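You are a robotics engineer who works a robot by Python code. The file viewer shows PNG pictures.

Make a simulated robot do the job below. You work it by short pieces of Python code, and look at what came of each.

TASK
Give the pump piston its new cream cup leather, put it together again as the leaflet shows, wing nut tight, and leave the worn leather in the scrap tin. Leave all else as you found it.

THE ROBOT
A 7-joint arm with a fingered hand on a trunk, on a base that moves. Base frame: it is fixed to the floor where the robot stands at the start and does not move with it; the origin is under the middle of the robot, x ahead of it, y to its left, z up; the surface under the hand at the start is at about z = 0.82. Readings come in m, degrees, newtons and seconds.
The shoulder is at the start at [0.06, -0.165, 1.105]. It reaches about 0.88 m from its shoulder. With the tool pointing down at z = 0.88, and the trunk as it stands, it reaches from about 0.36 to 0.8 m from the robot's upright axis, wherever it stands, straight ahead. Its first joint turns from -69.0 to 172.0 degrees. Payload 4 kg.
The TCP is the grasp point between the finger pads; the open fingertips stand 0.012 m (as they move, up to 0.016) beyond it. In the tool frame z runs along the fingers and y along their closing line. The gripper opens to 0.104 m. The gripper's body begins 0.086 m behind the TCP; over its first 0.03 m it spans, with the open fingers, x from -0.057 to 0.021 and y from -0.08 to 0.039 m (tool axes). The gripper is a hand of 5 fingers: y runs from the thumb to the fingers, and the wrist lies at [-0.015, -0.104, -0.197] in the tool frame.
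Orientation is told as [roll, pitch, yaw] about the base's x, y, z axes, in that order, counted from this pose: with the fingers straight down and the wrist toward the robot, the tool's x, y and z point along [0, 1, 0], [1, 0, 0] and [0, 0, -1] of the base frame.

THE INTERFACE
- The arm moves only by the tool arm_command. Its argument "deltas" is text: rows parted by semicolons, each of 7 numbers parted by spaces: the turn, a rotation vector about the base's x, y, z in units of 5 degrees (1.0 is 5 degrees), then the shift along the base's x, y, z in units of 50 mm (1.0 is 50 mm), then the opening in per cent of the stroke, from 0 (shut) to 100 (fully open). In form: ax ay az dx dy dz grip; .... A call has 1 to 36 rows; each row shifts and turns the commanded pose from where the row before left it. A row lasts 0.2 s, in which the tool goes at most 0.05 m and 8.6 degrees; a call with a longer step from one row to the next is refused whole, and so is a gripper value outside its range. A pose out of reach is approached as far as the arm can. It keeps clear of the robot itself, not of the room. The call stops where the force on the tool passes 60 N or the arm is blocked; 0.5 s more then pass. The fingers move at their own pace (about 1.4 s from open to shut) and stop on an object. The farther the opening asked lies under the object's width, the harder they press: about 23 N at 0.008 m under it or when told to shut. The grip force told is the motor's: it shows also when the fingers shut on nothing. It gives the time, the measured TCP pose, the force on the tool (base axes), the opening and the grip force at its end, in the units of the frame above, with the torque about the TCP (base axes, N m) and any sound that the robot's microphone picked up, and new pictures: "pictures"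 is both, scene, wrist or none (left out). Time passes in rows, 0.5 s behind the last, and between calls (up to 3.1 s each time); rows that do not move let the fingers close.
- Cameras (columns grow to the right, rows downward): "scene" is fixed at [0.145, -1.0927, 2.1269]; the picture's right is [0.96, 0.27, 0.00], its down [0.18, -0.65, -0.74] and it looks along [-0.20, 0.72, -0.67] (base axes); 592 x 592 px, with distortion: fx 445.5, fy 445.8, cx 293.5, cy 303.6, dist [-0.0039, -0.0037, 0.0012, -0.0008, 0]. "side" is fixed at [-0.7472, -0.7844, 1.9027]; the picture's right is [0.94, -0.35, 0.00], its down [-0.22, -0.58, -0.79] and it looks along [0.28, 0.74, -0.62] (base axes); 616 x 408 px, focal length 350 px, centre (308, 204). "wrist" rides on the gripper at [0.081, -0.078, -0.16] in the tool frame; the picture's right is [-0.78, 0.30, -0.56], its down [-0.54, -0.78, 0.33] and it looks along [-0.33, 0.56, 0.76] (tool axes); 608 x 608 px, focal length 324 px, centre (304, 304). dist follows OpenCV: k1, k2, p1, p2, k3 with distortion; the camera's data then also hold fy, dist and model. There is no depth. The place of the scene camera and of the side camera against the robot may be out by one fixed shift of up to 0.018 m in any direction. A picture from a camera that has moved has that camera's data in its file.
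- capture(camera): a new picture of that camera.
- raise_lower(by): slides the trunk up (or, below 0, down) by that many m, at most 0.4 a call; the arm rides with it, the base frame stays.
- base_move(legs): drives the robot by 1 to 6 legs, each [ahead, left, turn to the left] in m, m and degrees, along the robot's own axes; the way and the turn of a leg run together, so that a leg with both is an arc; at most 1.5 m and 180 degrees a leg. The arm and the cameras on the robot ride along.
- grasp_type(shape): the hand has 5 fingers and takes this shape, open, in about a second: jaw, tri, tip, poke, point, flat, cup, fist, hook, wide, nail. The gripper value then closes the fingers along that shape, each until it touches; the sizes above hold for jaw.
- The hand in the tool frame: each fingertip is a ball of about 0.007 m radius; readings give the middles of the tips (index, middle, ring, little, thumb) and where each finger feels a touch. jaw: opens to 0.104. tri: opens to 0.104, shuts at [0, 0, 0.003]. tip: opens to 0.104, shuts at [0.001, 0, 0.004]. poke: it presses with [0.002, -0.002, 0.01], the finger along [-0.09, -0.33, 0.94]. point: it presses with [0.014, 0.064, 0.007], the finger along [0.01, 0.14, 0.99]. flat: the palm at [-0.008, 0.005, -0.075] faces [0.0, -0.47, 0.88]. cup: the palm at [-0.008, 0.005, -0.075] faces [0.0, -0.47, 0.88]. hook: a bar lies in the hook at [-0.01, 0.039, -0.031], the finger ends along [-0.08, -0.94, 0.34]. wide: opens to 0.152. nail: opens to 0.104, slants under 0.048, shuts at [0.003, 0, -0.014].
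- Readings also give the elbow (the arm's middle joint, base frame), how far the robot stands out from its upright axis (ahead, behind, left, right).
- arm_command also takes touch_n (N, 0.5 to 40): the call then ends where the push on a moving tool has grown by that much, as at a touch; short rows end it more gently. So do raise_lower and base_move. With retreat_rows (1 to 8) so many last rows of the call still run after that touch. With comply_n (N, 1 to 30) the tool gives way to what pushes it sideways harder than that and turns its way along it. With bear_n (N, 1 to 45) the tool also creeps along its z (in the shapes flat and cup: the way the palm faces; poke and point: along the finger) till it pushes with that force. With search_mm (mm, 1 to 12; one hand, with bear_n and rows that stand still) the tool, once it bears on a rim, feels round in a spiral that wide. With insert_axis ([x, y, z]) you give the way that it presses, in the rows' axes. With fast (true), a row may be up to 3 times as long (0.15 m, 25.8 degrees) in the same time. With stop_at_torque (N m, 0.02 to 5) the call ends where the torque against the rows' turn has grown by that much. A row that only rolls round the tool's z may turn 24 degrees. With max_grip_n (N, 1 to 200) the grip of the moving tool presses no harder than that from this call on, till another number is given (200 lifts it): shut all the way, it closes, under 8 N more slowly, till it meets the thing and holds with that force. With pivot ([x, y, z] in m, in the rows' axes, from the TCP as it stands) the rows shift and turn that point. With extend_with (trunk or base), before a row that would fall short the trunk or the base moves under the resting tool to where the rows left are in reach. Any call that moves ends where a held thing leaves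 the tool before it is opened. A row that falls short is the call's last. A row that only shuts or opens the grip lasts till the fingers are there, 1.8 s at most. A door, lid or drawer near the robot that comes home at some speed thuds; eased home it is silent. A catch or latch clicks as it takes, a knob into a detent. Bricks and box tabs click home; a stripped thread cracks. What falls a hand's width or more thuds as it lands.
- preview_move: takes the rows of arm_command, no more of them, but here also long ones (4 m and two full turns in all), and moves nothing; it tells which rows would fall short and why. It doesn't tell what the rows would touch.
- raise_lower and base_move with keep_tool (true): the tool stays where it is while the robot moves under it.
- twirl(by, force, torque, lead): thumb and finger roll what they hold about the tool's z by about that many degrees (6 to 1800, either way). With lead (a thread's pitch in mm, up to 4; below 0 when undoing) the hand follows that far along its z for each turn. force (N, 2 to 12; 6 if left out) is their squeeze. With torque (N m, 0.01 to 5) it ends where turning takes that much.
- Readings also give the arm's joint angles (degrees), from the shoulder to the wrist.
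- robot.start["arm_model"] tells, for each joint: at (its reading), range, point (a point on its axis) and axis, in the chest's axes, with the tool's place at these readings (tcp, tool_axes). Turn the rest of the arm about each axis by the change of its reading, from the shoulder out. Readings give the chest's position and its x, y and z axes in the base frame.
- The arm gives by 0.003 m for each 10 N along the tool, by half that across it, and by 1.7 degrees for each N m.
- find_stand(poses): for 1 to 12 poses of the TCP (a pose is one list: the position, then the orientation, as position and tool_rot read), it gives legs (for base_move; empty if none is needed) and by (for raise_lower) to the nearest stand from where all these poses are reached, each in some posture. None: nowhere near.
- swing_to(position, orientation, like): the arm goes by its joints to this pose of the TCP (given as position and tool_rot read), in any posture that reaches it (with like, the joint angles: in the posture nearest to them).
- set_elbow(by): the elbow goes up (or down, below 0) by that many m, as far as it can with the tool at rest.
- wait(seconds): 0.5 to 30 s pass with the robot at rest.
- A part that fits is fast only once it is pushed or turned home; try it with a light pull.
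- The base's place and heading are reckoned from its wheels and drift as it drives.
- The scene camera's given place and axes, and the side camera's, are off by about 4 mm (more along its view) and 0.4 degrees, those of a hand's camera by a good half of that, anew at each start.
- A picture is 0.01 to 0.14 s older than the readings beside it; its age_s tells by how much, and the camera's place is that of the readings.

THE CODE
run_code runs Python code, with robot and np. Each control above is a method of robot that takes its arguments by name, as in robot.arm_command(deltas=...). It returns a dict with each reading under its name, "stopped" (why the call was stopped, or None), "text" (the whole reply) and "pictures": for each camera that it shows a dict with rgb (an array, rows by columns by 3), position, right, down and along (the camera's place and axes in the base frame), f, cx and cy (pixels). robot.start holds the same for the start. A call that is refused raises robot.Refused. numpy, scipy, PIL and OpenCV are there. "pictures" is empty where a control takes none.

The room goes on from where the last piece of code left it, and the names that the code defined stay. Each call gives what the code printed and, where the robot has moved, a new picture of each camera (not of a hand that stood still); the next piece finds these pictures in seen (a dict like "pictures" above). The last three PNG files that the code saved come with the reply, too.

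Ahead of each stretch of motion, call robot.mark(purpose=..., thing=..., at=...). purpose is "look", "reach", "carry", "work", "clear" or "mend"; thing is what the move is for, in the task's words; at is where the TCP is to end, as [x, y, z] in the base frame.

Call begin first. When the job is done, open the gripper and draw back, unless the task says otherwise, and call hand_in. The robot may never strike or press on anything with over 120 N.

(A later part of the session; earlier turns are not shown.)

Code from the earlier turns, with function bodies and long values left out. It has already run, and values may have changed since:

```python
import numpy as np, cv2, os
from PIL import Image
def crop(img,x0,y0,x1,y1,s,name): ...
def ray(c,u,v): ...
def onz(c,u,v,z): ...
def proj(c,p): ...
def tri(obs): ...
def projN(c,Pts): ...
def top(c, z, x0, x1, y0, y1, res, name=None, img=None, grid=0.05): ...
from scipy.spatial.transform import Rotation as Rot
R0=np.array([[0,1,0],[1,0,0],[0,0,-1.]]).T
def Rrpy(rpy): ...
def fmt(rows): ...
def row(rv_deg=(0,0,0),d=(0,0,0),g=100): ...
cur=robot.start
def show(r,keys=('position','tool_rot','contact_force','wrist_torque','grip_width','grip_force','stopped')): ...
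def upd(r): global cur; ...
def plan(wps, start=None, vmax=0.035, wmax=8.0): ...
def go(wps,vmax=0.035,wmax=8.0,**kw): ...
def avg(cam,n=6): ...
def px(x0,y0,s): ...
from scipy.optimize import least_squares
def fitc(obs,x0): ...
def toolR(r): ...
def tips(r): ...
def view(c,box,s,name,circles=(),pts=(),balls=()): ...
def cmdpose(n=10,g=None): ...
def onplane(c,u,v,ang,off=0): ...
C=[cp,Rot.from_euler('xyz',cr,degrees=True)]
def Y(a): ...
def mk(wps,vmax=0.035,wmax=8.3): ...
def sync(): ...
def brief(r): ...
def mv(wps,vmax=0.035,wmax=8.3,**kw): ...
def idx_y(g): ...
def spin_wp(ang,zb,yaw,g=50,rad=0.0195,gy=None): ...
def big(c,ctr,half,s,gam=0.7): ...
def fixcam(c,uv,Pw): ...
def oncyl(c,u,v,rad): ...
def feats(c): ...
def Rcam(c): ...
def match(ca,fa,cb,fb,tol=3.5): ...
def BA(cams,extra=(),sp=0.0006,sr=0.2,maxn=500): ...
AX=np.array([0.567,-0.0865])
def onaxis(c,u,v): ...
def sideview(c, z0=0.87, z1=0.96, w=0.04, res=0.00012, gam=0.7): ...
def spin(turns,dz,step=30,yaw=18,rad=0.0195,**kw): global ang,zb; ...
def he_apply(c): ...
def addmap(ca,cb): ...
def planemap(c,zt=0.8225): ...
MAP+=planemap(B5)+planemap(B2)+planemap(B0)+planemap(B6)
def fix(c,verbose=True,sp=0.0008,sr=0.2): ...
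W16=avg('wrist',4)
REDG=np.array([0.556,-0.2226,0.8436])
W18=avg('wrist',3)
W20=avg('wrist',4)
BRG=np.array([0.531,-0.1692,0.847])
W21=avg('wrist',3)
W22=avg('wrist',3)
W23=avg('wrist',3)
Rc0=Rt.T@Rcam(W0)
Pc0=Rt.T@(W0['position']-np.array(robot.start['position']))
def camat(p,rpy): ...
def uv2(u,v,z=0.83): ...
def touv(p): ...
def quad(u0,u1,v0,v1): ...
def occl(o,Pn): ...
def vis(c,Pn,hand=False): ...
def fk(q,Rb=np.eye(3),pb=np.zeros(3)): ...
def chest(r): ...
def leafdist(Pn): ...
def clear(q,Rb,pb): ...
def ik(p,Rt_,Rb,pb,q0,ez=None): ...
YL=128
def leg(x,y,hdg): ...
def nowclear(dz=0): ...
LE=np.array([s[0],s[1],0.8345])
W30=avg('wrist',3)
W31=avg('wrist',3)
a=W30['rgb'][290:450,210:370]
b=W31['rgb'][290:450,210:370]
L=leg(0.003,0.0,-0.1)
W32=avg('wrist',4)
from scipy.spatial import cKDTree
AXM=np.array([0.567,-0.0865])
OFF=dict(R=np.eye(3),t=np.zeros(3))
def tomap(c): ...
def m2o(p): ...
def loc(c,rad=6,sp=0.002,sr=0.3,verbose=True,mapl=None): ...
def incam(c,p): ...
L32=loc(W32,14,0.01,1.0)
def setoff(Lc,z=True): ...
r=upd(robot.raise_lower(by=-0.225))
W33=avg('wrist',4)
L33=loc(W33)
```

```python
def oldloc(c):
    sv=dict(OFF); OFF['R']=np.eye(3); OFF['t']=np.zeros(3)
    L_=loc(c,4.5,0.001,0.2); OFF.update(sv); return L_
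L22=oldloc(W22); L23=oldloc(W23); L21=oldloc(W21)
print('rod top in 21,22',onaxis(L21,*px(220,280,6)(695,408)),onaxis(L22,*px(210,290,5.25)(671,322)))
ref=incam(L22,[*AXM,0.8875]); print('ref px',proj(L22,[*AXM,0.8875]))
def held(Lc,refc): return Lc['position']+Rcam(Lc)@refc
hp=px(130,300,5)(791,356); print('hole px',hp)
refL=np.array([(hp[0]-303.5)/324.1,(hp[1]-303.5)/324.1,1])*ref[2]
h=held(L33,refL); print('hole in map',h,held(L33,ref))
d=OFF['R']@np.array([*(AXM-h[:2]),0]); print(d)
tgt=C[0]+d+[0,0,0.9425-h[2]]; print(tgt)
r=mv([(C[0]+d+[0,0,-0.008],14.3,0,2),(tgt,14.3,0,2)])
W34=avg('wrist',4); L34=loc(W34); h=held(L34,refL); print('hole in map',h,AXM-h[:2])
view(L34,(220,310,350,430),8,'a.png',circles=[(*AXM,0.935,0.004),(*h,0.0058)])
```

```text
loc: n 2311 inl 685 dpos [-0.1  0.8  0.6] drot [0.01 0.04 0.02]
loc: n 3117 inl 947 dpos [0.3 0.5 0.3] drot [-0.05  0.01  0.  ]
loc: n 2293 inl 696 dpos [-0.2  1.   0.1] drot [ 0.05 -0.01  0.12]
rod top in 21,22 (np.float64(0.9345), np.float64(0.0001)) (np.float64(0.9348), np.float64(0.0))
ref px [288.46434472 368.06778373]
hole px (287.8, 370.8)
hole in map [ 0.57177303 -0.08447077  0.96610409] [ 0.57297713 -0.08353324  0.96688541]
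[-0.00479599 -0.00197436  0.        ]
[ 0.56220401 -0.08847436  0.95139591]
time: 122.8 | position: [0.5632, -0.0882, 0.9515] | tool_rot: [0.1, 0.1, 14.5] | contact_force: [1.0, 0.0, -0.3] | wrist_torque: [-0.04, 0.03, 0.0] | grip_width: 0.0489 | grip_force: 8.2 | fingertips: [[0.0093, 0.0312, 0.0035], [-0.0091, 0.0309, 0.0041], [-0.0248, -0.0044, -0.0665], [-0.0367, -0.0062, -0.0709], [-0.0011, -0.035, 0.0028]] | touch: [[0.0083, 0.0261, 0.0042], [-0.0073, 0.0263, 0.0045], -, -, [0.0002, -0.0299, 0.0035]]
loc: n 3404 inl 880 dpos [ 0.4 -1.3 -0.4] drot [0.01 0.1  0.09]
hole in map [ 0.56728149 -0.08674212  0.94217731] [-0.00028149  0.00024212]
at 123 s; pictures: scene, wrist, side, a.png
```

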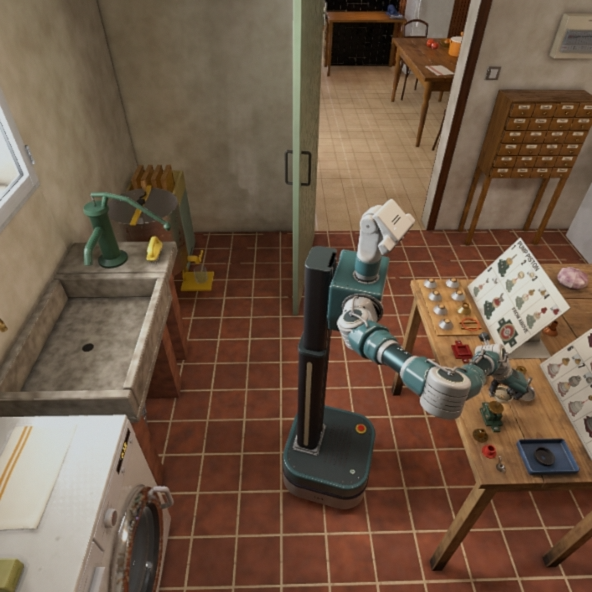

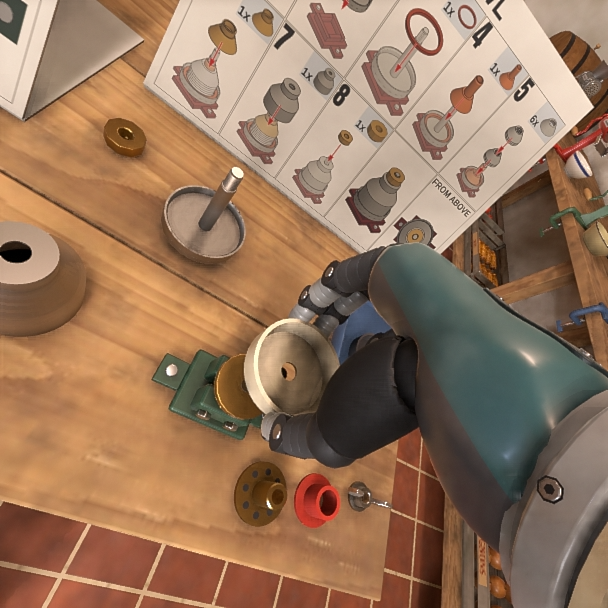

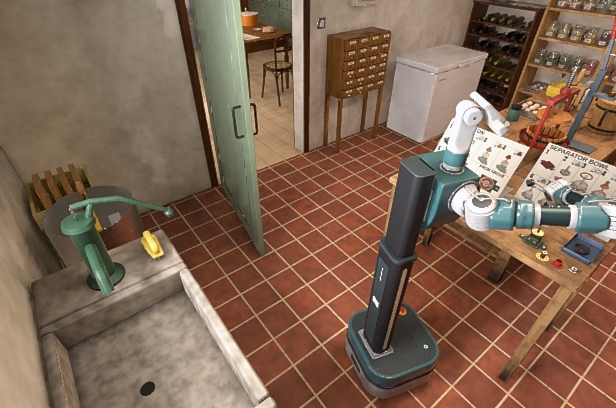

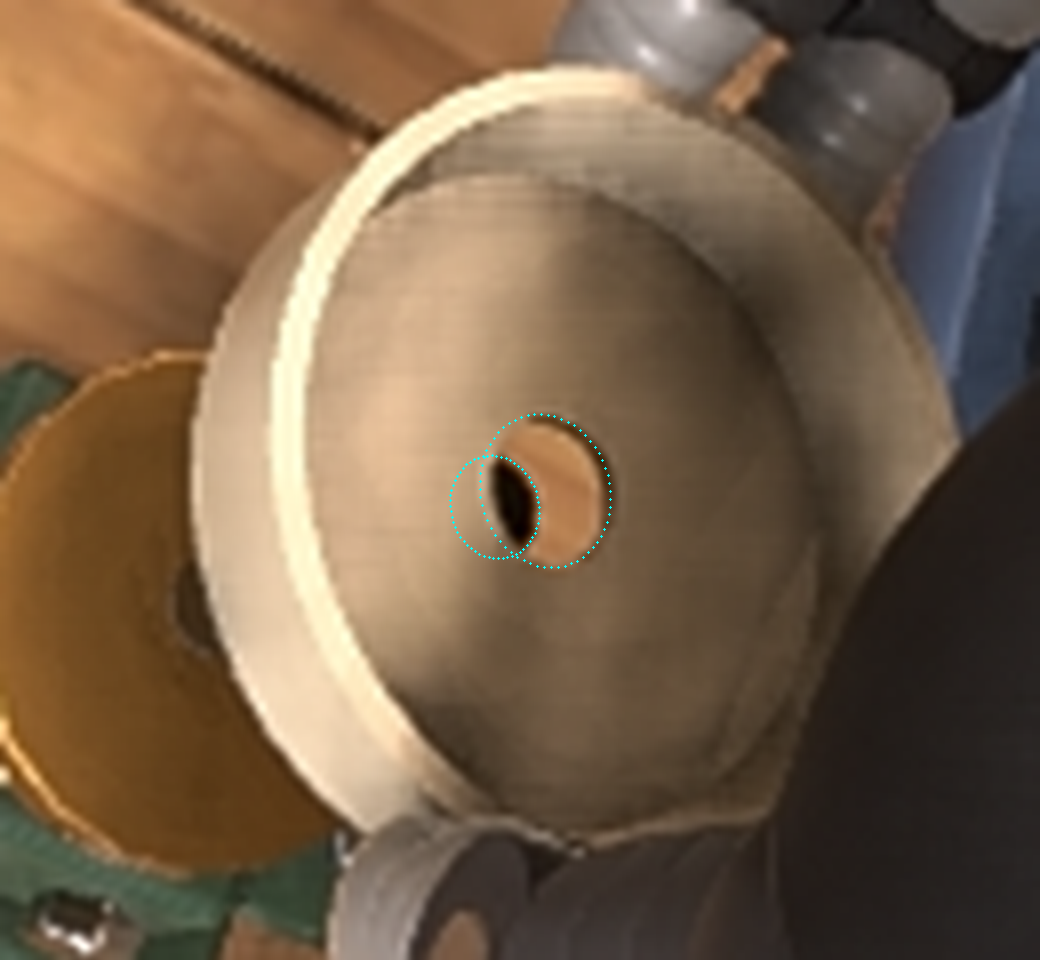

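```python
p=C[0]+[-0.0002,0.0002,0]
r=mv([([p[0],p[1],0.939],14.3,0,4),([p[0],p[1],0.903],14.3,0,6),([p[0],p[1],0.892],14.3,0,4)],touch_n=3)
W35=avg('wrist',3)
a=W22['rgb'][290:450,210:370]; b=W35['rgb'][290:450,210:370]
Image.fromarray(np.hstack([a,b])).resize((1680,840),Image.LANCZOS).save('a.png')
```

```text
time: 126.7 | position: [0.562, -0.0875, 0.8953] | tool_rot: [0.1, 0.0, 14.5] | contact_force: [1.0, 0.0, 2.2] | wrist_torque: [0.02, -0.03, -0.01] | grip_width: 0.0495 | grip_force: 8.3 | fingertips: [[0.0093, 0.0312, 0.0035], [-0.0091, 0.0309, 0.0041], [-0.0248, -0.0044, -0.0665], [-0.0367, -0.0062, -0.0709], [0.0006, -0.0354, 0.0022]] | touch: [[0.008, 0.0258, 0.0039], [-0.0059, 0.026, 0.0043], -, -, [0.0007, -0.0303, 0.0028]] | stopped in row 14: the force on the tool changed by as much as was asked; the commanded pose now lies on the row's line, as far along as the tool got
sync (array([ 0.5635, -0.0878,  0.8943]), array([-0.2, -0.2, 14.6]))
at 127 s; pictures: scene, wrist, side, a.png
```

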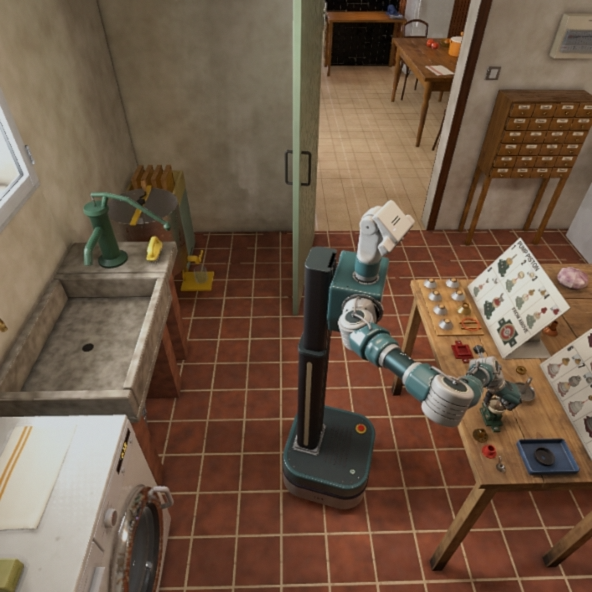

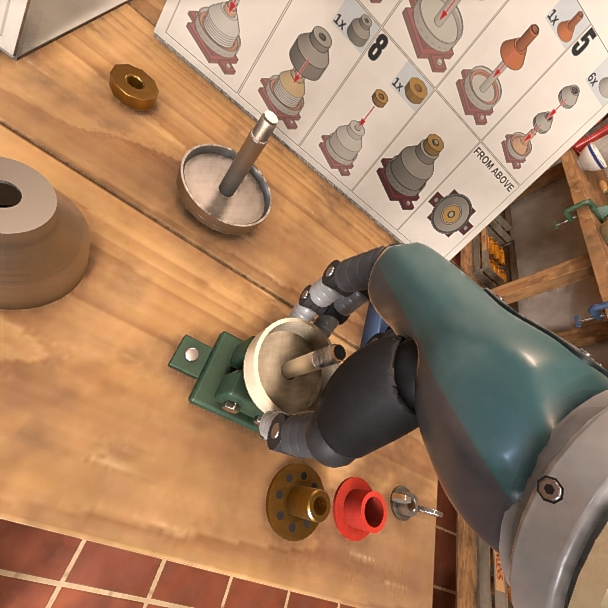

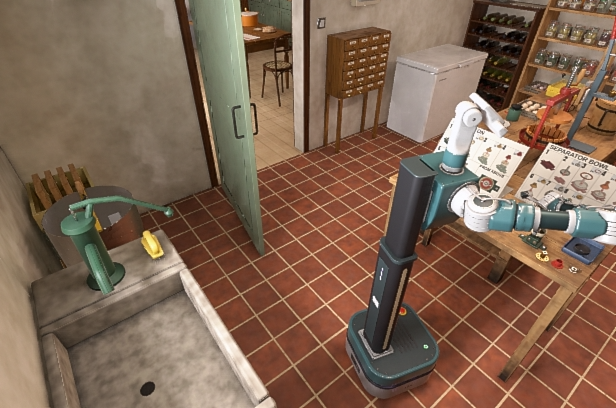

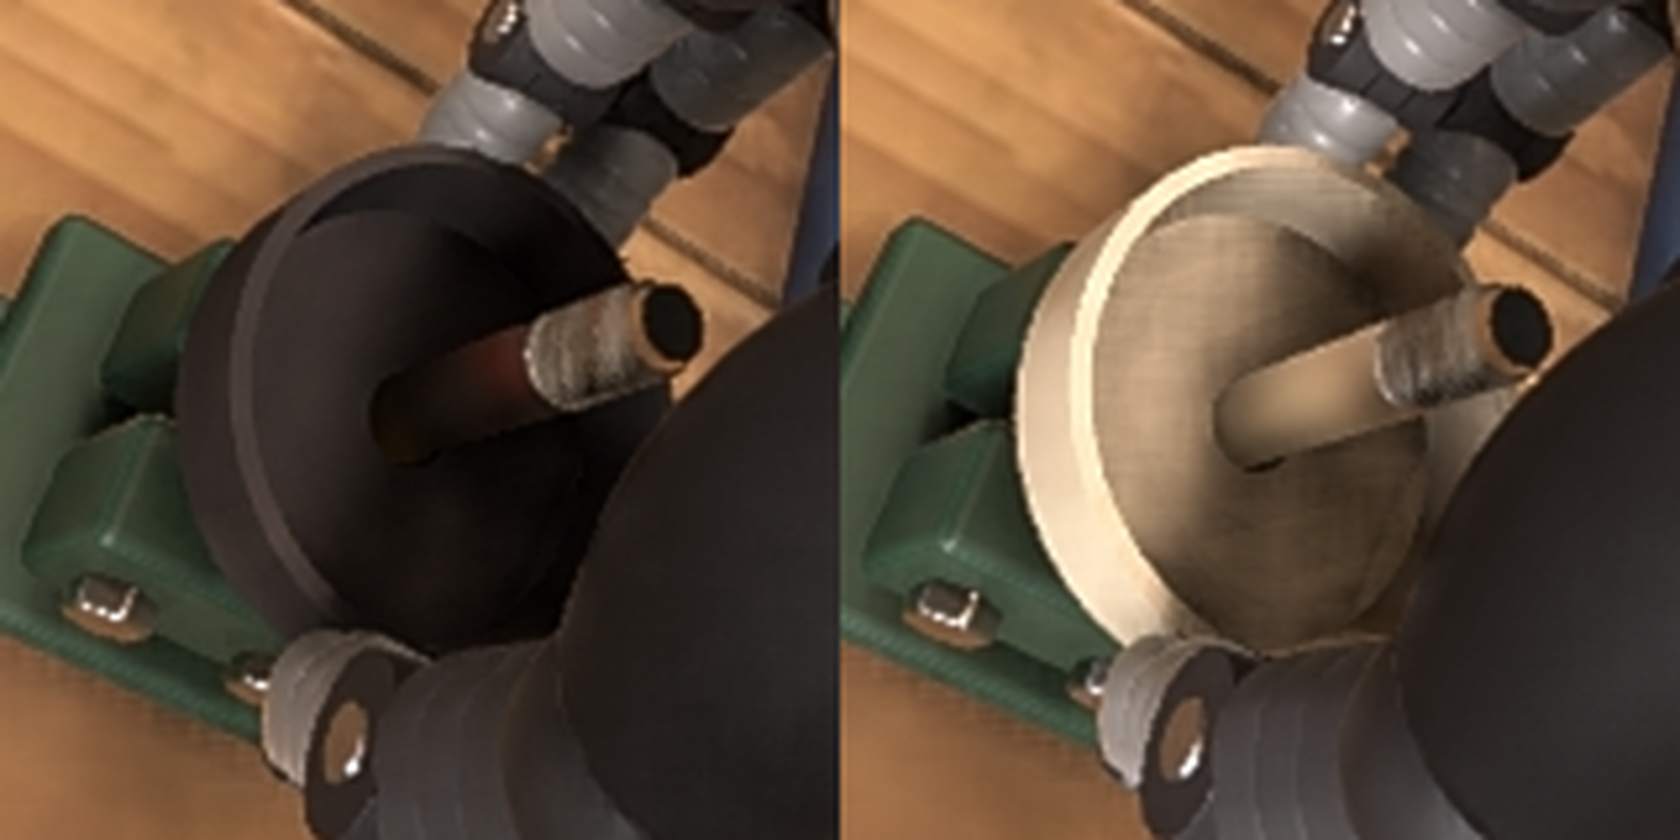

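```python
# camera -> tool transform with the hand-eye correction
_c=he_apply(dict(position=Pc0,right=Rc0[:,0],down=Rc0[:,1],along=Rc0[:,2])); Rc1=Rcam(_c); Pc1=_c['position']
def toolmap(Lc):
    R=Rcam(Lc)@Rc1.T; return Lc['position']-R@Pc1,Rot.from_matrix(R@R0.T).as_euler('xyz',degrees=True)
print(toolmap(L34),tgt)
OFF['t']=OFF['t']+(tgt-m2o(toolmap(L34)[0]))*np.array([0.8,0.8,0.5]); print(m2o([*AXM,0.92]))
YW=14.3
b=m2o(BRG); print(b)
C[0]=np.array([p[0],p[1],0.8945]); C[1]=Y(YW)
robot.mark(purpose='clear',thing='new cream cup leather',at=[float(p[0]),float(p[1]),0.95])
r=mv([(C[0]+[0,0,0.0003],YW,68),(C[0]+[0,0,0.02],YW,68),([p[0],p[1],0.948],YW,62)])
robot.mark(purpose='reach',thing='brass valve plate',at=[float(x) for x in b])
r=mv([([0.548,-0.125,0.950],YW,45),([b[0]+0.004,b[1]+0.008,0.925],YW,36,2),([b[0],b[1],0.89],YW,34,2),([b[0],b[1],0.86],YW,33,2),(b,YW,32,2)])
W36=avg('wrist',4); L36=loc(W36); print(toolmap(L36))
a=W20['rgb'][300:440,220:360]; bb=W36['rgb'][300:440,220:360]
Image.fromarray(np.hstack([a,bb])).resize((1680,840),Image.LANCZOS).save('a.png')
```

```text
(array([ 0.5676914 , -0.08436636,  0.95299193]), array([ 0.19776151,  0.09424841, 15.15629227])) [ 0.56220401 -0.08847436  0.95139591]
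[ 0.56147231 -0.09038275  0.91926369]
[ 0.52452643 -0.17266453  0.84626369]
time: 128.8 | position: [0.5631, -0.0881, 0.9462] | tool_rot: [0.1, 0.1, 14.4] | contact_force: [-0.2, -0.2, -0.4] | wrist_torque: [0.02, -0.01, 0.0] | grip_width: 0.0643 | grip_force: 0.0 | fingertips: [[0.0095, 0.0396, 0.0047], [-0.0086, 0.0392, 0.0044], [-0.0253, -0.0064, -0.0556], [-0.0358, -0.0079, -0.0615], [-0.0003, -0.0389, 0.003]]
time: 131.9 | position: [0.5251, -0.1714, 0.8481] | tool_rot: [0.1, 0.1, 14.4] | contact_force: [0.2, 0.3, 0.2] | wrist_torque: [0.0, -0.01, -0.01] | grip_width: 0.0345 | grip_force: 0.0 | fingertips: [[0.0092, 0.024, 0.0041], [-0.0097, 0.0237, 0.0045], [-0.025, -0.0072, -0.0548], [-0.0358, -0.0079, -0.0615], [0.0004, -0.0248, 0.0028]]
loc: n 765 inl 184 dpos [ 1.  -1.6 -0.9] drot [-0.02  0.04  0.07]
(array([ 0.53138171, -0.16801662,  0.84912784]), array([ 0.19833999,  0.06600831, 15.13830967]))
at 132 s; pictures: scene, wrist, side, a.png
```

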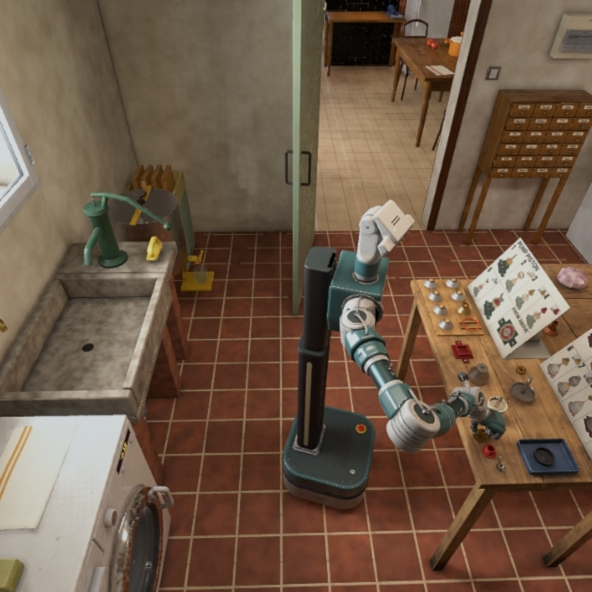

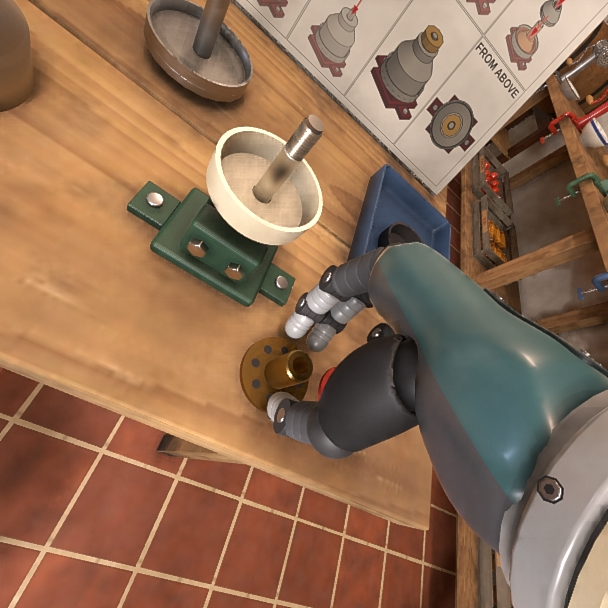

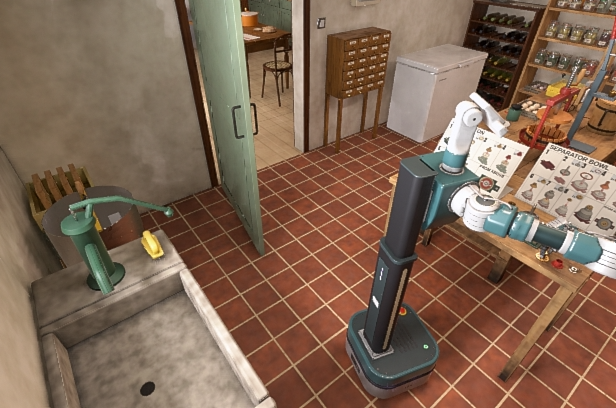

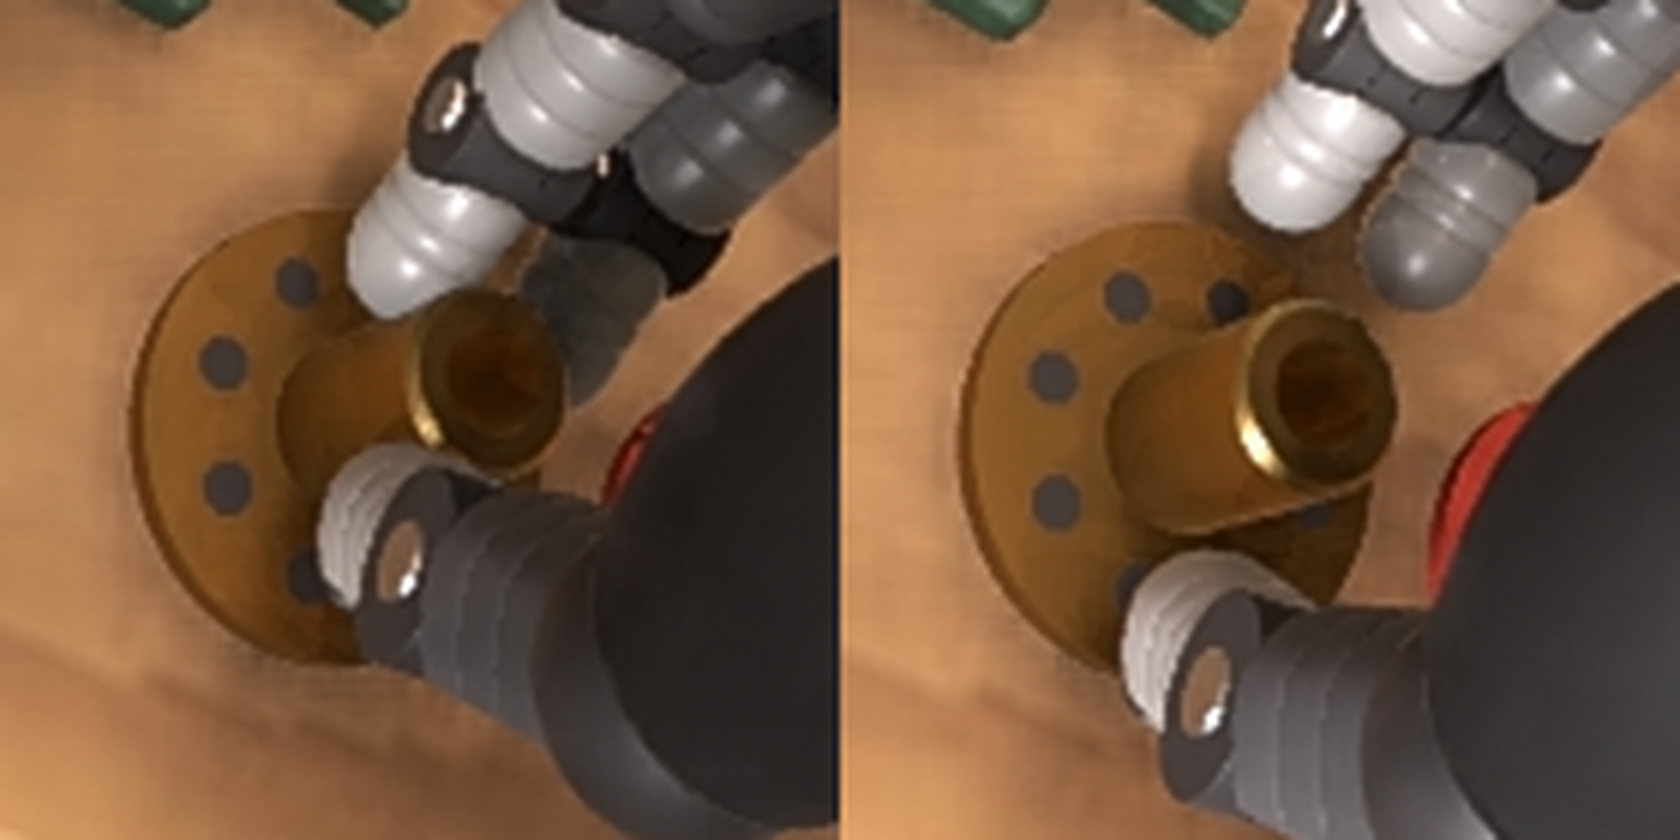

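```python
q=C[0]+[-0.0008,-0.001,-0.0017]
r=mv([(q,YW,22),(q,YW,0)],max_grip_n=10)
W37=avg('wrist',3); print(q)
ao=m2o([*AXM,0.92])
robot.mark(purpose='carry',thing='brass valve plate',at=[float(ao[0]),float(ao[1]),0.912])
r=mv([(q+[0,0,0.012],YW,0),([q[0],q[1],0.90],YW,0,2),([q[0]+0.004,q[1]+0.008,0.955],YW,0,2),([0.548,-0.125,0.975],YW,0,2),([ao[0],ao[1]+0.0005,0.972],YW,0,2),([ao[0],ao[1]+0.0005,0.965],YW,0,1)])
W38=avg('wrist',4); L38=loc(W38); print(toolmap(L38),C[0])
L18=oldloc(W18); print('seated ref',toolmap(L18))
Image.fromarray(np.hstack([w['rgb'][315:425,230:340] for w in (W18,W37,W38)])).resize((1980,660),Image.LANCZOS).save('a.png')
```

```text
time: 133.8 | position: [0.5244, -0.1727, 0.846] | tool_rot: [0.1, 0.0, 14.4] | contact_force: [-0.8, 0.2, -0.5] | wrist_torque: [0.0, -0.03, 0.01] | grip_width: 0.012 | grip_force: 10.3 | fingertips: [[0.009, 0.014, 0.0038], [-0.0088, 0.009, 0.0039], [-0.0256, -0.0071, -0.0603], [-0.0361, -0.0087, -0.0658], [0.0005, -0.0139, 0.002]] | touch: [[0.0072, 0.0082, 0.0041], [-0.0041, 0.0053, 0.0042], -, -, [0.0022, -0.0084, 0.0019]]
[ 0.52372643 -0.17366453  0.84456369]
time: 136.4 | position: [0.5638, -0.0896, 0.9643] | tool_rot: [0.0, 0.1, 14.4] | contact_force: [0.0, -0.1, -1.2] | wrist_torque: [-0.01, 0.01, 0.01] | grip_width: 0.0101 | grip_force: 9.7 | fingertips: [[0.009, 0.014, 0.0038], [-0.0086, 0.0057, 0.0027], [-0.0248, -0.0049, -0.0653], [-0.037, -0.0059, -0.0702], [0.0013, -0.0127, 0.0024]] | touch: [[0.0068, 0.0089, 0.0037], [-0.0047, 0.0051, 0.0032], -, -, [0.0022, -0.0077, 0.0037]]
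loc: n 3181 inl 893 dpos [-1.3 -1.6 -0.7] drot [0.   0.02 0.02]
(array([ 0.56770245, -0.0854971 ,  0.96496974]), array([ 0.17403593,  0.07696547, 15.11535192])) [ 0.56147231 -0.08988275  0.965     ]
loc: n 2748 inl 864 dpos [-0.6 -0.7 -0.3] drot [-0.04  0.08  0.03]
seated ref (array([ 0.5661743 , -0.08509058,  0.91400721]), array([ 0.05960722,  0.17629148, 15.03384961]))
at 136 s; pictures: scene, wrist, side, a.png
```

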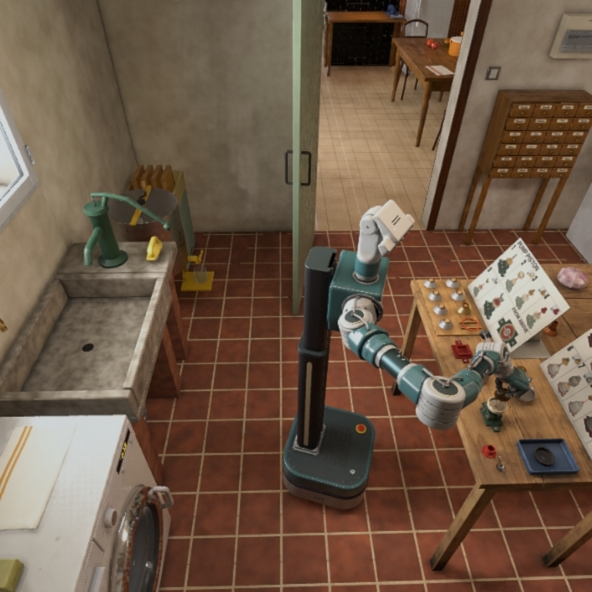

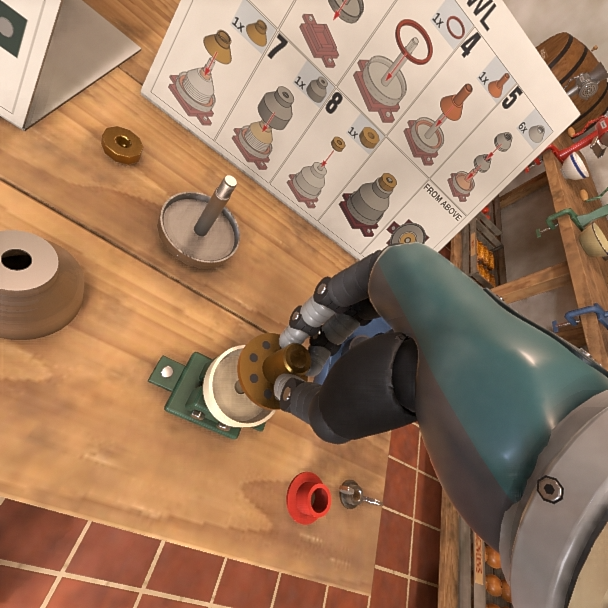

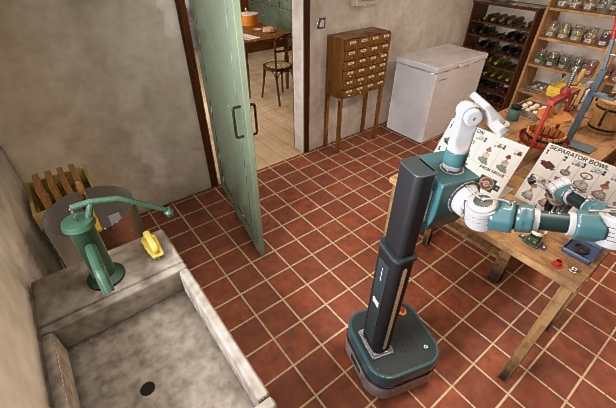

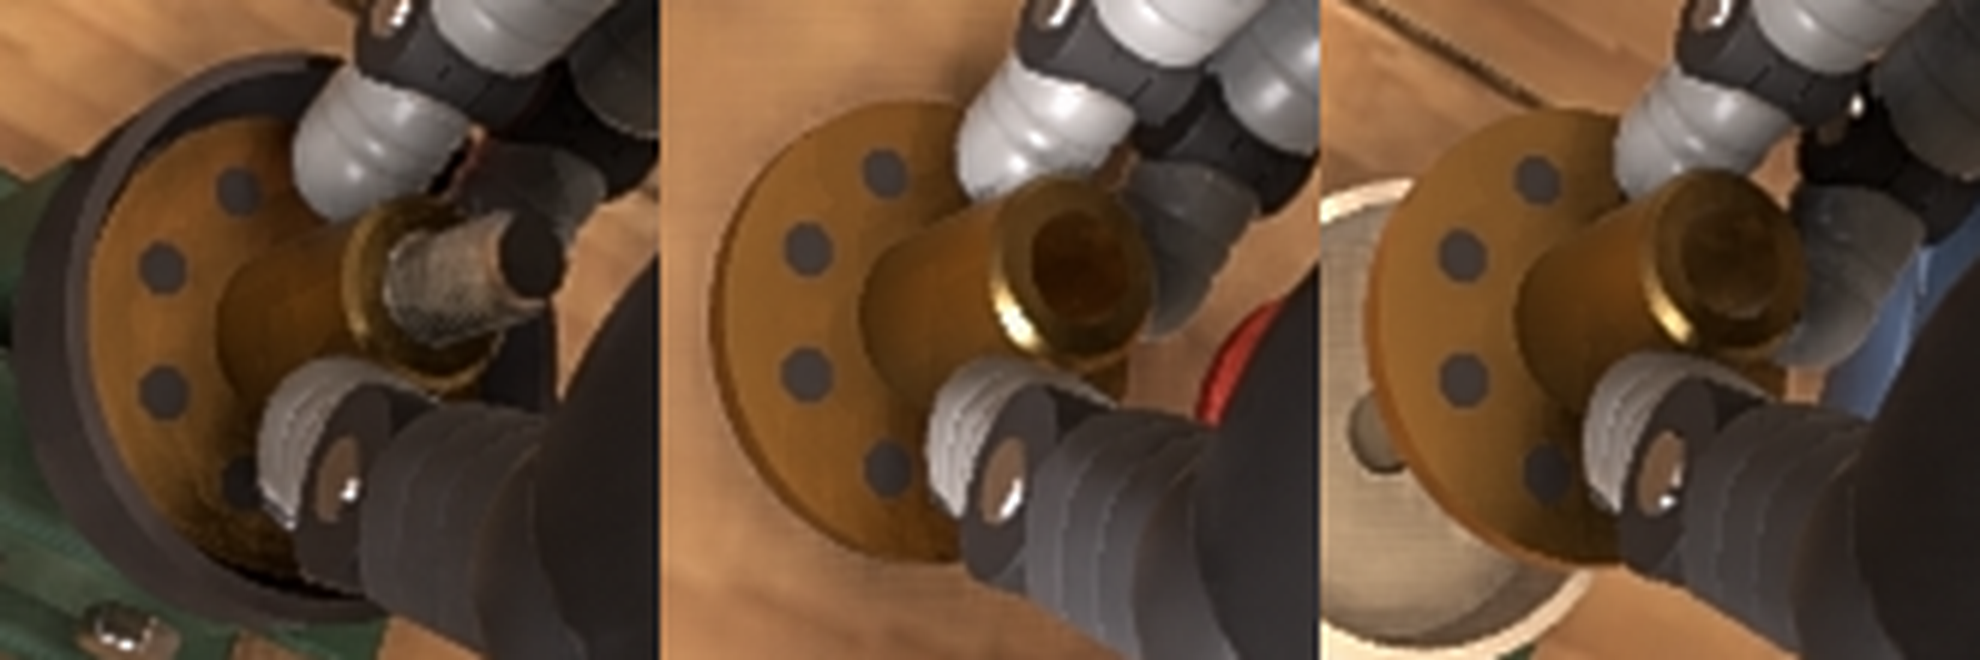

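```python
def blob(c,u,v,rad=6):
    im=c['rgb'].astype(float); m=(im[...,2]+3)/(im[...,0]+3)
    for it in range(3):
        yy,xx=np.mgrid[int(v)-rad:int(v)+rad+2,int(u)-rad:int(u)+rad+2]; w=m[yy,xx]; dd=np.hypot(xx-u,yy-v)
        lo=np.median(w[(dd>rad-1)&(dd<rad+0.5)]); hi=np.median(w[dd<2]); w=np.clip((w-lo)/(hi-lo)*1.4-0.2,0,1)*(dd<rad)
        u,v=(w*xx).sum()/w.sum(),(w*yy).sum()/w.sum()
    return u,v
k=px(230,315,6)
H18=[blob(W18,*k(*p)) for p in [(237,190),(162,268),(164,393)]]
H37=[blob(W37,*k(p[0]-660,p[1])) for p in [(886,172),(808,250),(807,375),(888,468)]]
H38=[blob(W38,*k(p[0]-1320,p[1])) for p in [(1537,180),(1463,256),(1464,381),(1547,473)]]
print(np.round(H18,2),np.round(H37,2),np.round(H38,2))
L37=loc(W37); print(toolmap(L37))
Pn=np.array([onz(L37,*h,0.8262) for h in H37]); s=least_squares(lambda x:np.linalg.norm(Pn[:,:2]-x[:2],axis=1)-x[2],[0.53,-0.17,0.017]).x; print(Pn.round(4),s.round(4),np.linalg.norm(np.diff(Pn,axis=0),axis=1))
Pn18=np.array([onz(L18,*h,0.8925) for h in H18]); print(np.linalg.norm(Pn18[:,:2]-AXM,axis=1),np.linalg.norm(np.diff(Pn18,axis=0),axis=1))
def gam(a,g=0.6): return ((a/255.)**g*255).astype(np.uint8)
Image.fromarray(np.hstack([gam(w['rgb'][335:385,272:322]) for w in (W37,W38)])).resize((1800,900),Image.BICUBIC).save('a.png')
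```

```text
[[269.26 346.53]
 [256.8  359.38]
 [257.01 380.02]] [[267.15 343.58]
 [254.26 356.21]
 [254.21 377.04]
 [267.67 392.64]] [[265.9  344.74]
 [253.3  357.26]
 [253.62 377.92]
 [267.6  393.49]]
loc: n 675 inl 169 dpos [ 0.4 -1.1 -1.6] drot [0.04 0.04 0.11]
(array([ 0.53096013, -0.16995992,  0.84652908]), array([ 0.17672291,  0.06981595, 15.1272926 ]))
[[ 0.539  -0.1536  0.8262]
 [ 0.5265 -0.1524  0.8262]
 [ 0.5168 -0.1605  0.8262]
 [ 0.5157 -0.1731  0.8262]] [ 0.5313 -0.1682  0.0164] [0.01261308 0.01264278 0.01263327]
[0.01687365 0.01692924 0.01665331] [0.01256172 0.01256806]
at 136 s; pictures: a.png
```

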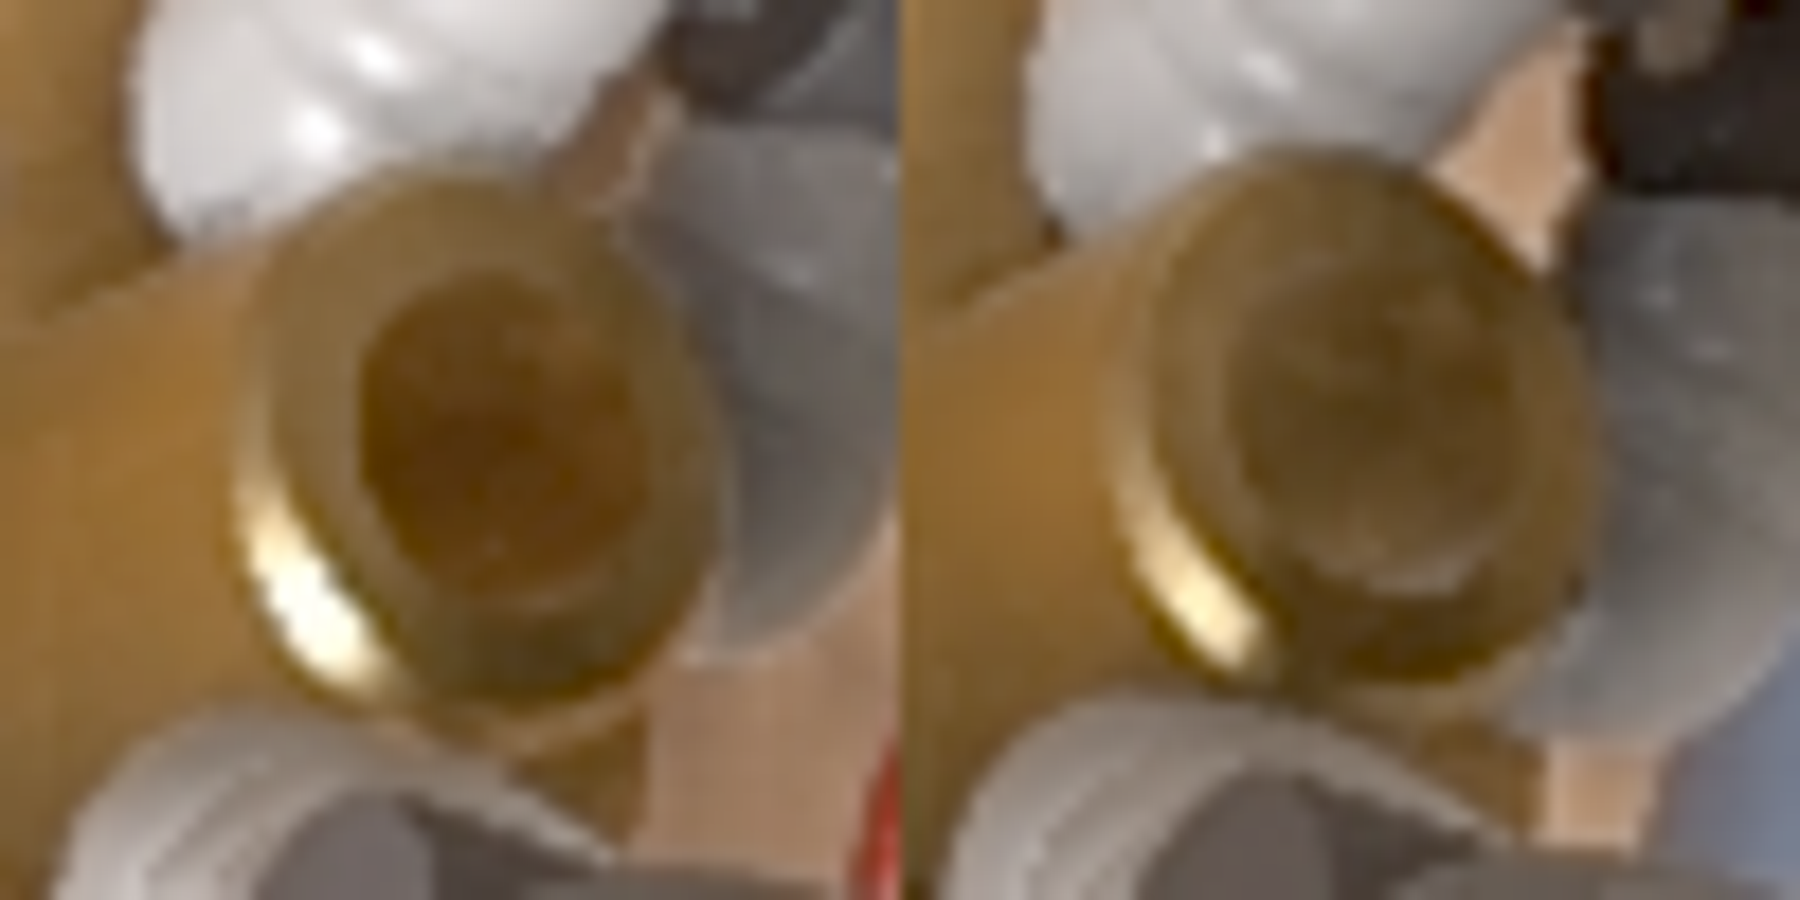

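```python
kk=px(272,335,18); T37=kk(500,435); T38=kk(472,415)
c0=np.array([s[0],s[1],0.8262]); M=np.vstack([Pn-c0])
o,d=ray(L37,*T37); t=-((o[:2]-c0[:2])@d[:2])/(d[:2]@d[:2]); top37=o+t*d-c0; print('top',top37)
M=np.vstack([M,top37]); obs=np.array(H38+[T38])
def res(x):
    Pw=Rot.from_rotvec(x[3:]).apply(M)+x[:3]
    return np.concatenate([(np.array([proj(L38,q) for q in Pw])-obs).ravel()/np.array([0.08]*8+[0.2]*2),[(x[2]-(0.8262+toolmap(L38)[0][2]-toolmap(L37)[0][2]))/0.0007]])
sol=least_squares(res,[*AXM,0.945,0,0,0],x_scale=0.001); x=sol.x; print(x[:3],np.degrees(x[3:]),sol.fun.round(1))
axis=Rot.from_rotvec(x[3:]).apply([0,0,1]); bot=x[:3]-0.004*axis; print('axis',axis,'bottom',bot,AXM-bot[:2])
```

```text
top [0.00015394 0.00027842 0.02720407]
[ 0.56749064 -0.08377198  0.94444392] [-2.37196405  1.35546395  0.12660275] [ 0.8 -0.4 -0.5  0.6  0.1  0.8 -0.5 -0.8  0.6 -0.6 -0.3]
axis [0.0236026  0.041409   0.99886346] bottom [ 0.56739623 -0.08393762  0.94044846] [-0.00039623 -0.00256238]
at 136 s; pictures: none, as the robot has not moved
```

```python
dR=Rot.from_rotvec(np.cross(axis,[0,0,1]))
tp=toolmap(L38)[0]; newtp=np.array([*AXM,bot[2]])+dR.apply(tp-bot); d=OFF['R']@(newtp-tp); print(d)
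q=C[0]+d; RQ=dR*C[1]
r=mv([(q+[0,0,-0.001],RQ,0,2),(q+[0,0,-0.012],RQ,0,4),(q+[0,0,-0.046],RQ,0,7),(q+[0,0,-0.057],RQ,0,4)],touch_n=3)
W39=avg('wrist',3); L39=loc(W39); print(toolmap(L39))
Image.fromarray(np.hstack([w['rgb'][300:440,220:360] for w in (W18,W39)])).resize((1680,840),Image.LANCZOS).save('a.png')
```

```text
[-1.01503874e-03 -3.56480808e-03 -8.51753853e-05]
time: 140.6 | position: [0.5618, -0.0932, 0.9106] | tool_rot: [2.0, -1.7, 14.1] | contact_force: [0.3, 0.8, -0.3] | wrist_torque: [-0.01, -0.01, -0.02] | grip_width: 0.0105 | grip_force: 10.0 | fingertips: [[0.009, 0.014, 0.0038], [-0.01, 0.0072, 0.0026], [-0.0248, -0.0049, -0.0653], [-0.037, -0.0059, -0.0702], [-0.0012, -0.0129, 0.0022]] | touch: [[0.0071, 0.0096, 0.004], [-0.0042, 0.0064, 0.0049], -, -, [0.0013, -0.0085, 0.0022]] | stopped in row 17: the force on the tool changed by as much as was asked; the commanded pose now lies on the row's line, as far along as the tool got
sync (array([ 0.5616, -0.0926,  0.9103]), array([ 2.1, -1.6, 13.5]))
loc: n 2833 inl 804 dpos [-0.5 -1.7 -0.1] drot [-0.01  0.1  -0.  ]
(array([ 0.56640376, -0.08932698,  0.91165035]), array([ 2.14363609, -1.74861626, 14.70856408]))
at 141 s; pictures: scene, wrist, side, a.png
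```

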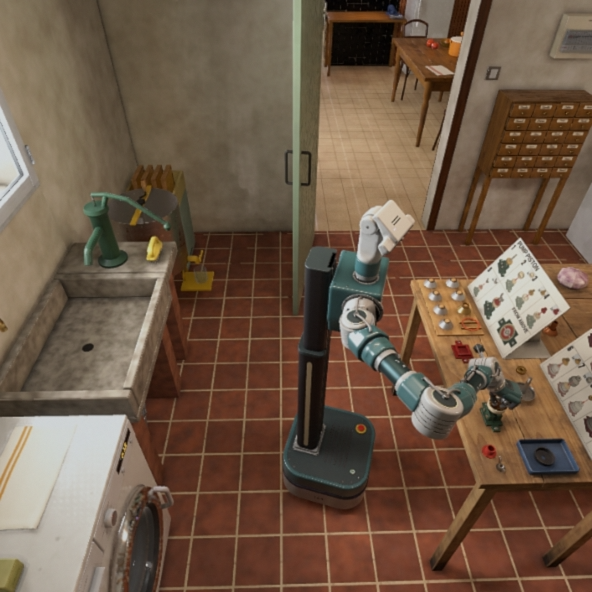

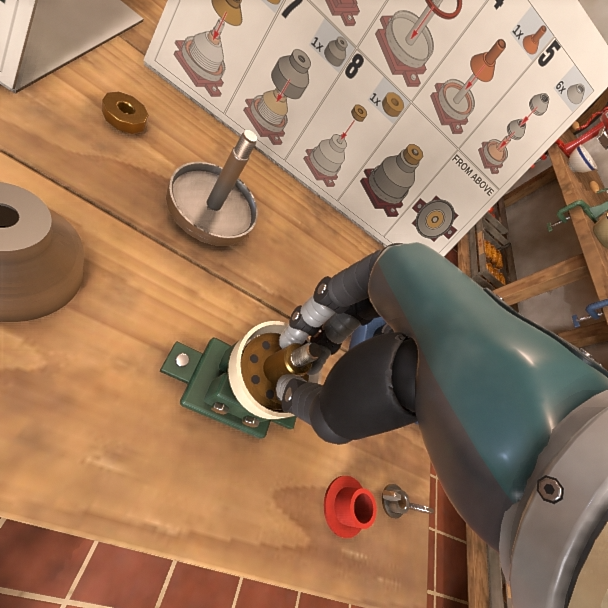

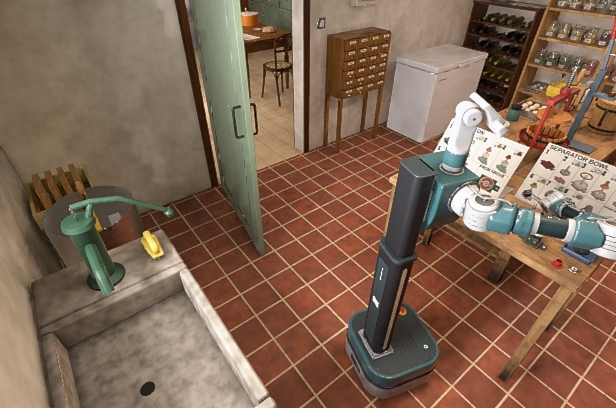

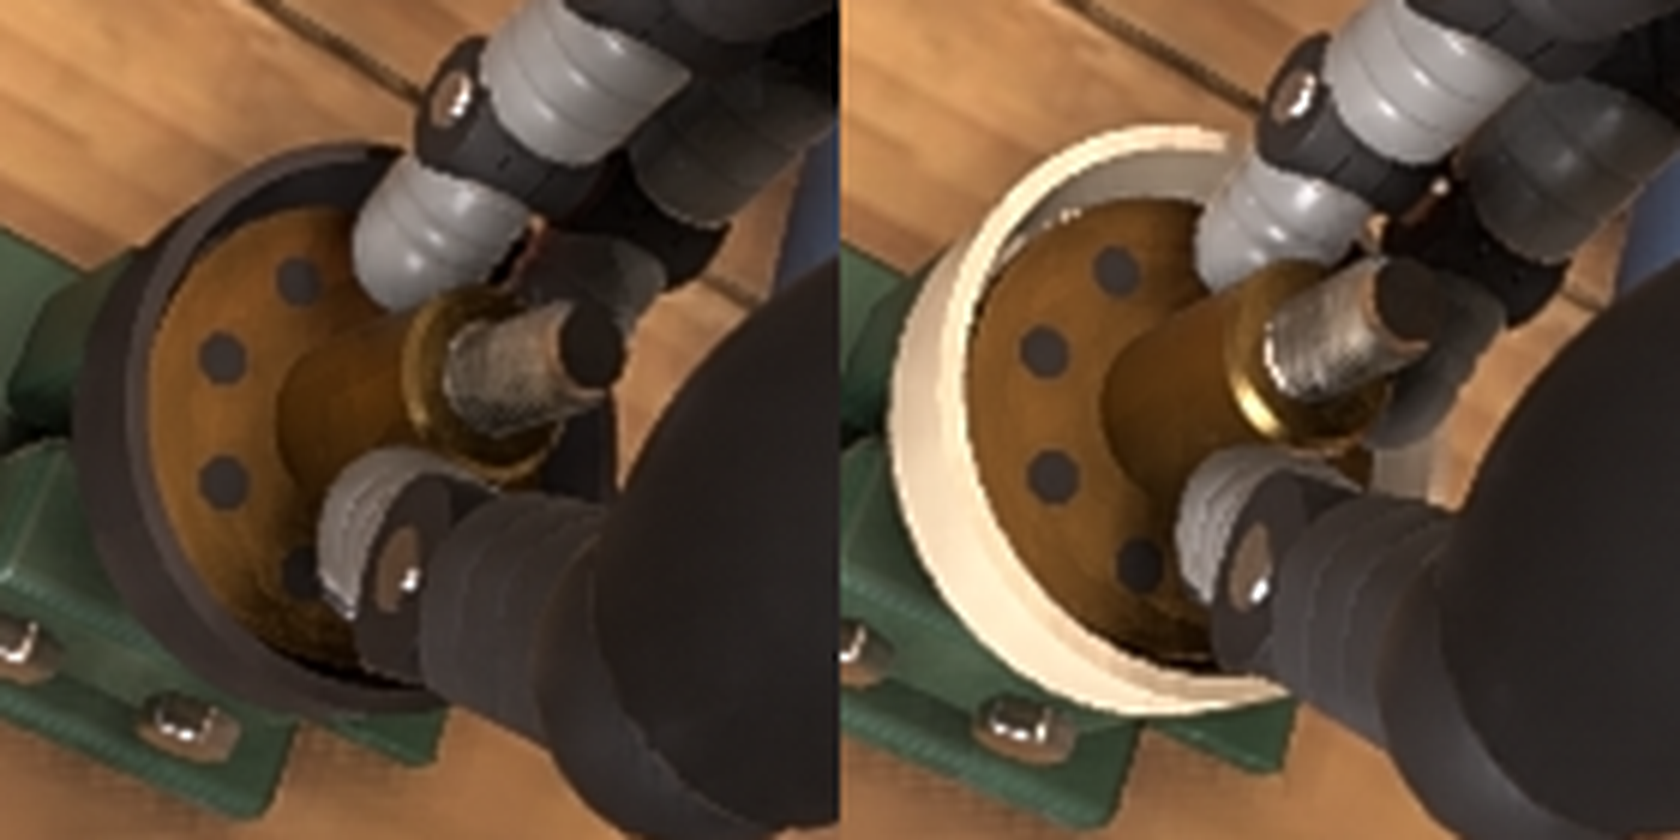

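```python
C[0]=np.array([q[0],q[1],0.9103]); C[1]=RQ
b=m2o(REDG)+[-0.0008,-0.0005,-0.0012]
robot.mark(purpose='clear',thing='brass valve plate',at=[float(q[0]),float(q[1]),0.95])
r=mv([(C[0]+[0,0.0005,0.0003],RQ,34),(C[0]+[0,0.002,0.015],YW,34),([q[0],q[1],0.948],YW,36)])
robot.mark(purpose='reach',thing='red valve',at=[float(x) for x in b])
r=mv([([0.558,-0.135,0.950],YW,40,2),([b[0]+0.002,b[1]+0.02,0.915],YW,41,2),([b[0],b[1],0.88],YW,41,2),([b[0],b[1],0.857],YW,41,1),(b,YW,40,2)])
W40=avg('wrist',4); L40=loc(W40); L16=oldloc(W16); print(toolmap(L40),toolmap(L16))
Image.fromarray(np.hstack([w['rgb'][300:440,220:360] for w in (W16,W40)])).resize((1680,840),Image.LANCZOS).save('a.png')
```

```text
time: 142.8 | position: [0.5609, -0.092, 0.9476] | tool_rot: [0.1, 0.1, 14.1] | contact_force: [0.0, -0.6, -0.5] | wrist_torque: [-0.03, -0.01, 0.04] | grip_width: 0.0362 | grip_force: 0.1 | fingertips: [[0.0087, 0.0264, 0.0036], [-0.0087, 0.0264, 0.0035], [-0.0248, -0.0062, -0.0565], [-0.0372, -0.0082, -0.0622], [-0.0001, -0.0264, 0.0024]]
time: 145.3 | position: [0.5476, -0.227, 0.8408] | tool_rot: [0.1, 0.1, 14.1] | contact_force: [-0.4, 0.6, 0.3] | wrist_torque: [-0.02, 0.03, 0.02] | grip_width: 0.0412 | grip_force: 0.1 | fingertips: [[0.0088, 0.0277, 0.0034], [-0.009, 0.028, 0.0036], [-0.0248, -0.0062, -0.0565], [-0.0372, -0.0082, -0.0622], [0.0003, -0.0281, 0.0029]]
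loc: n 485 inl 88 dpos [ 0.5 -1.8 -0.9] drot [-0.08  0.14  0.04]
loc: n 444 inl 113 dpos [0.7 0.8 0.1] drot [0.18 0.1  0.01]
(array([ 0.55528217, -0.22304484,  0.84112088]), array([ 0.29835395,  0.07194697, 14.7858555 ])) (array([ 0.55537071, -0.21996612,  0.84475615]), array([ 0.13014064,  0.1305417 , 15.06042877]))
at 145 s; pictures: scene, wrist, side, a.png
```

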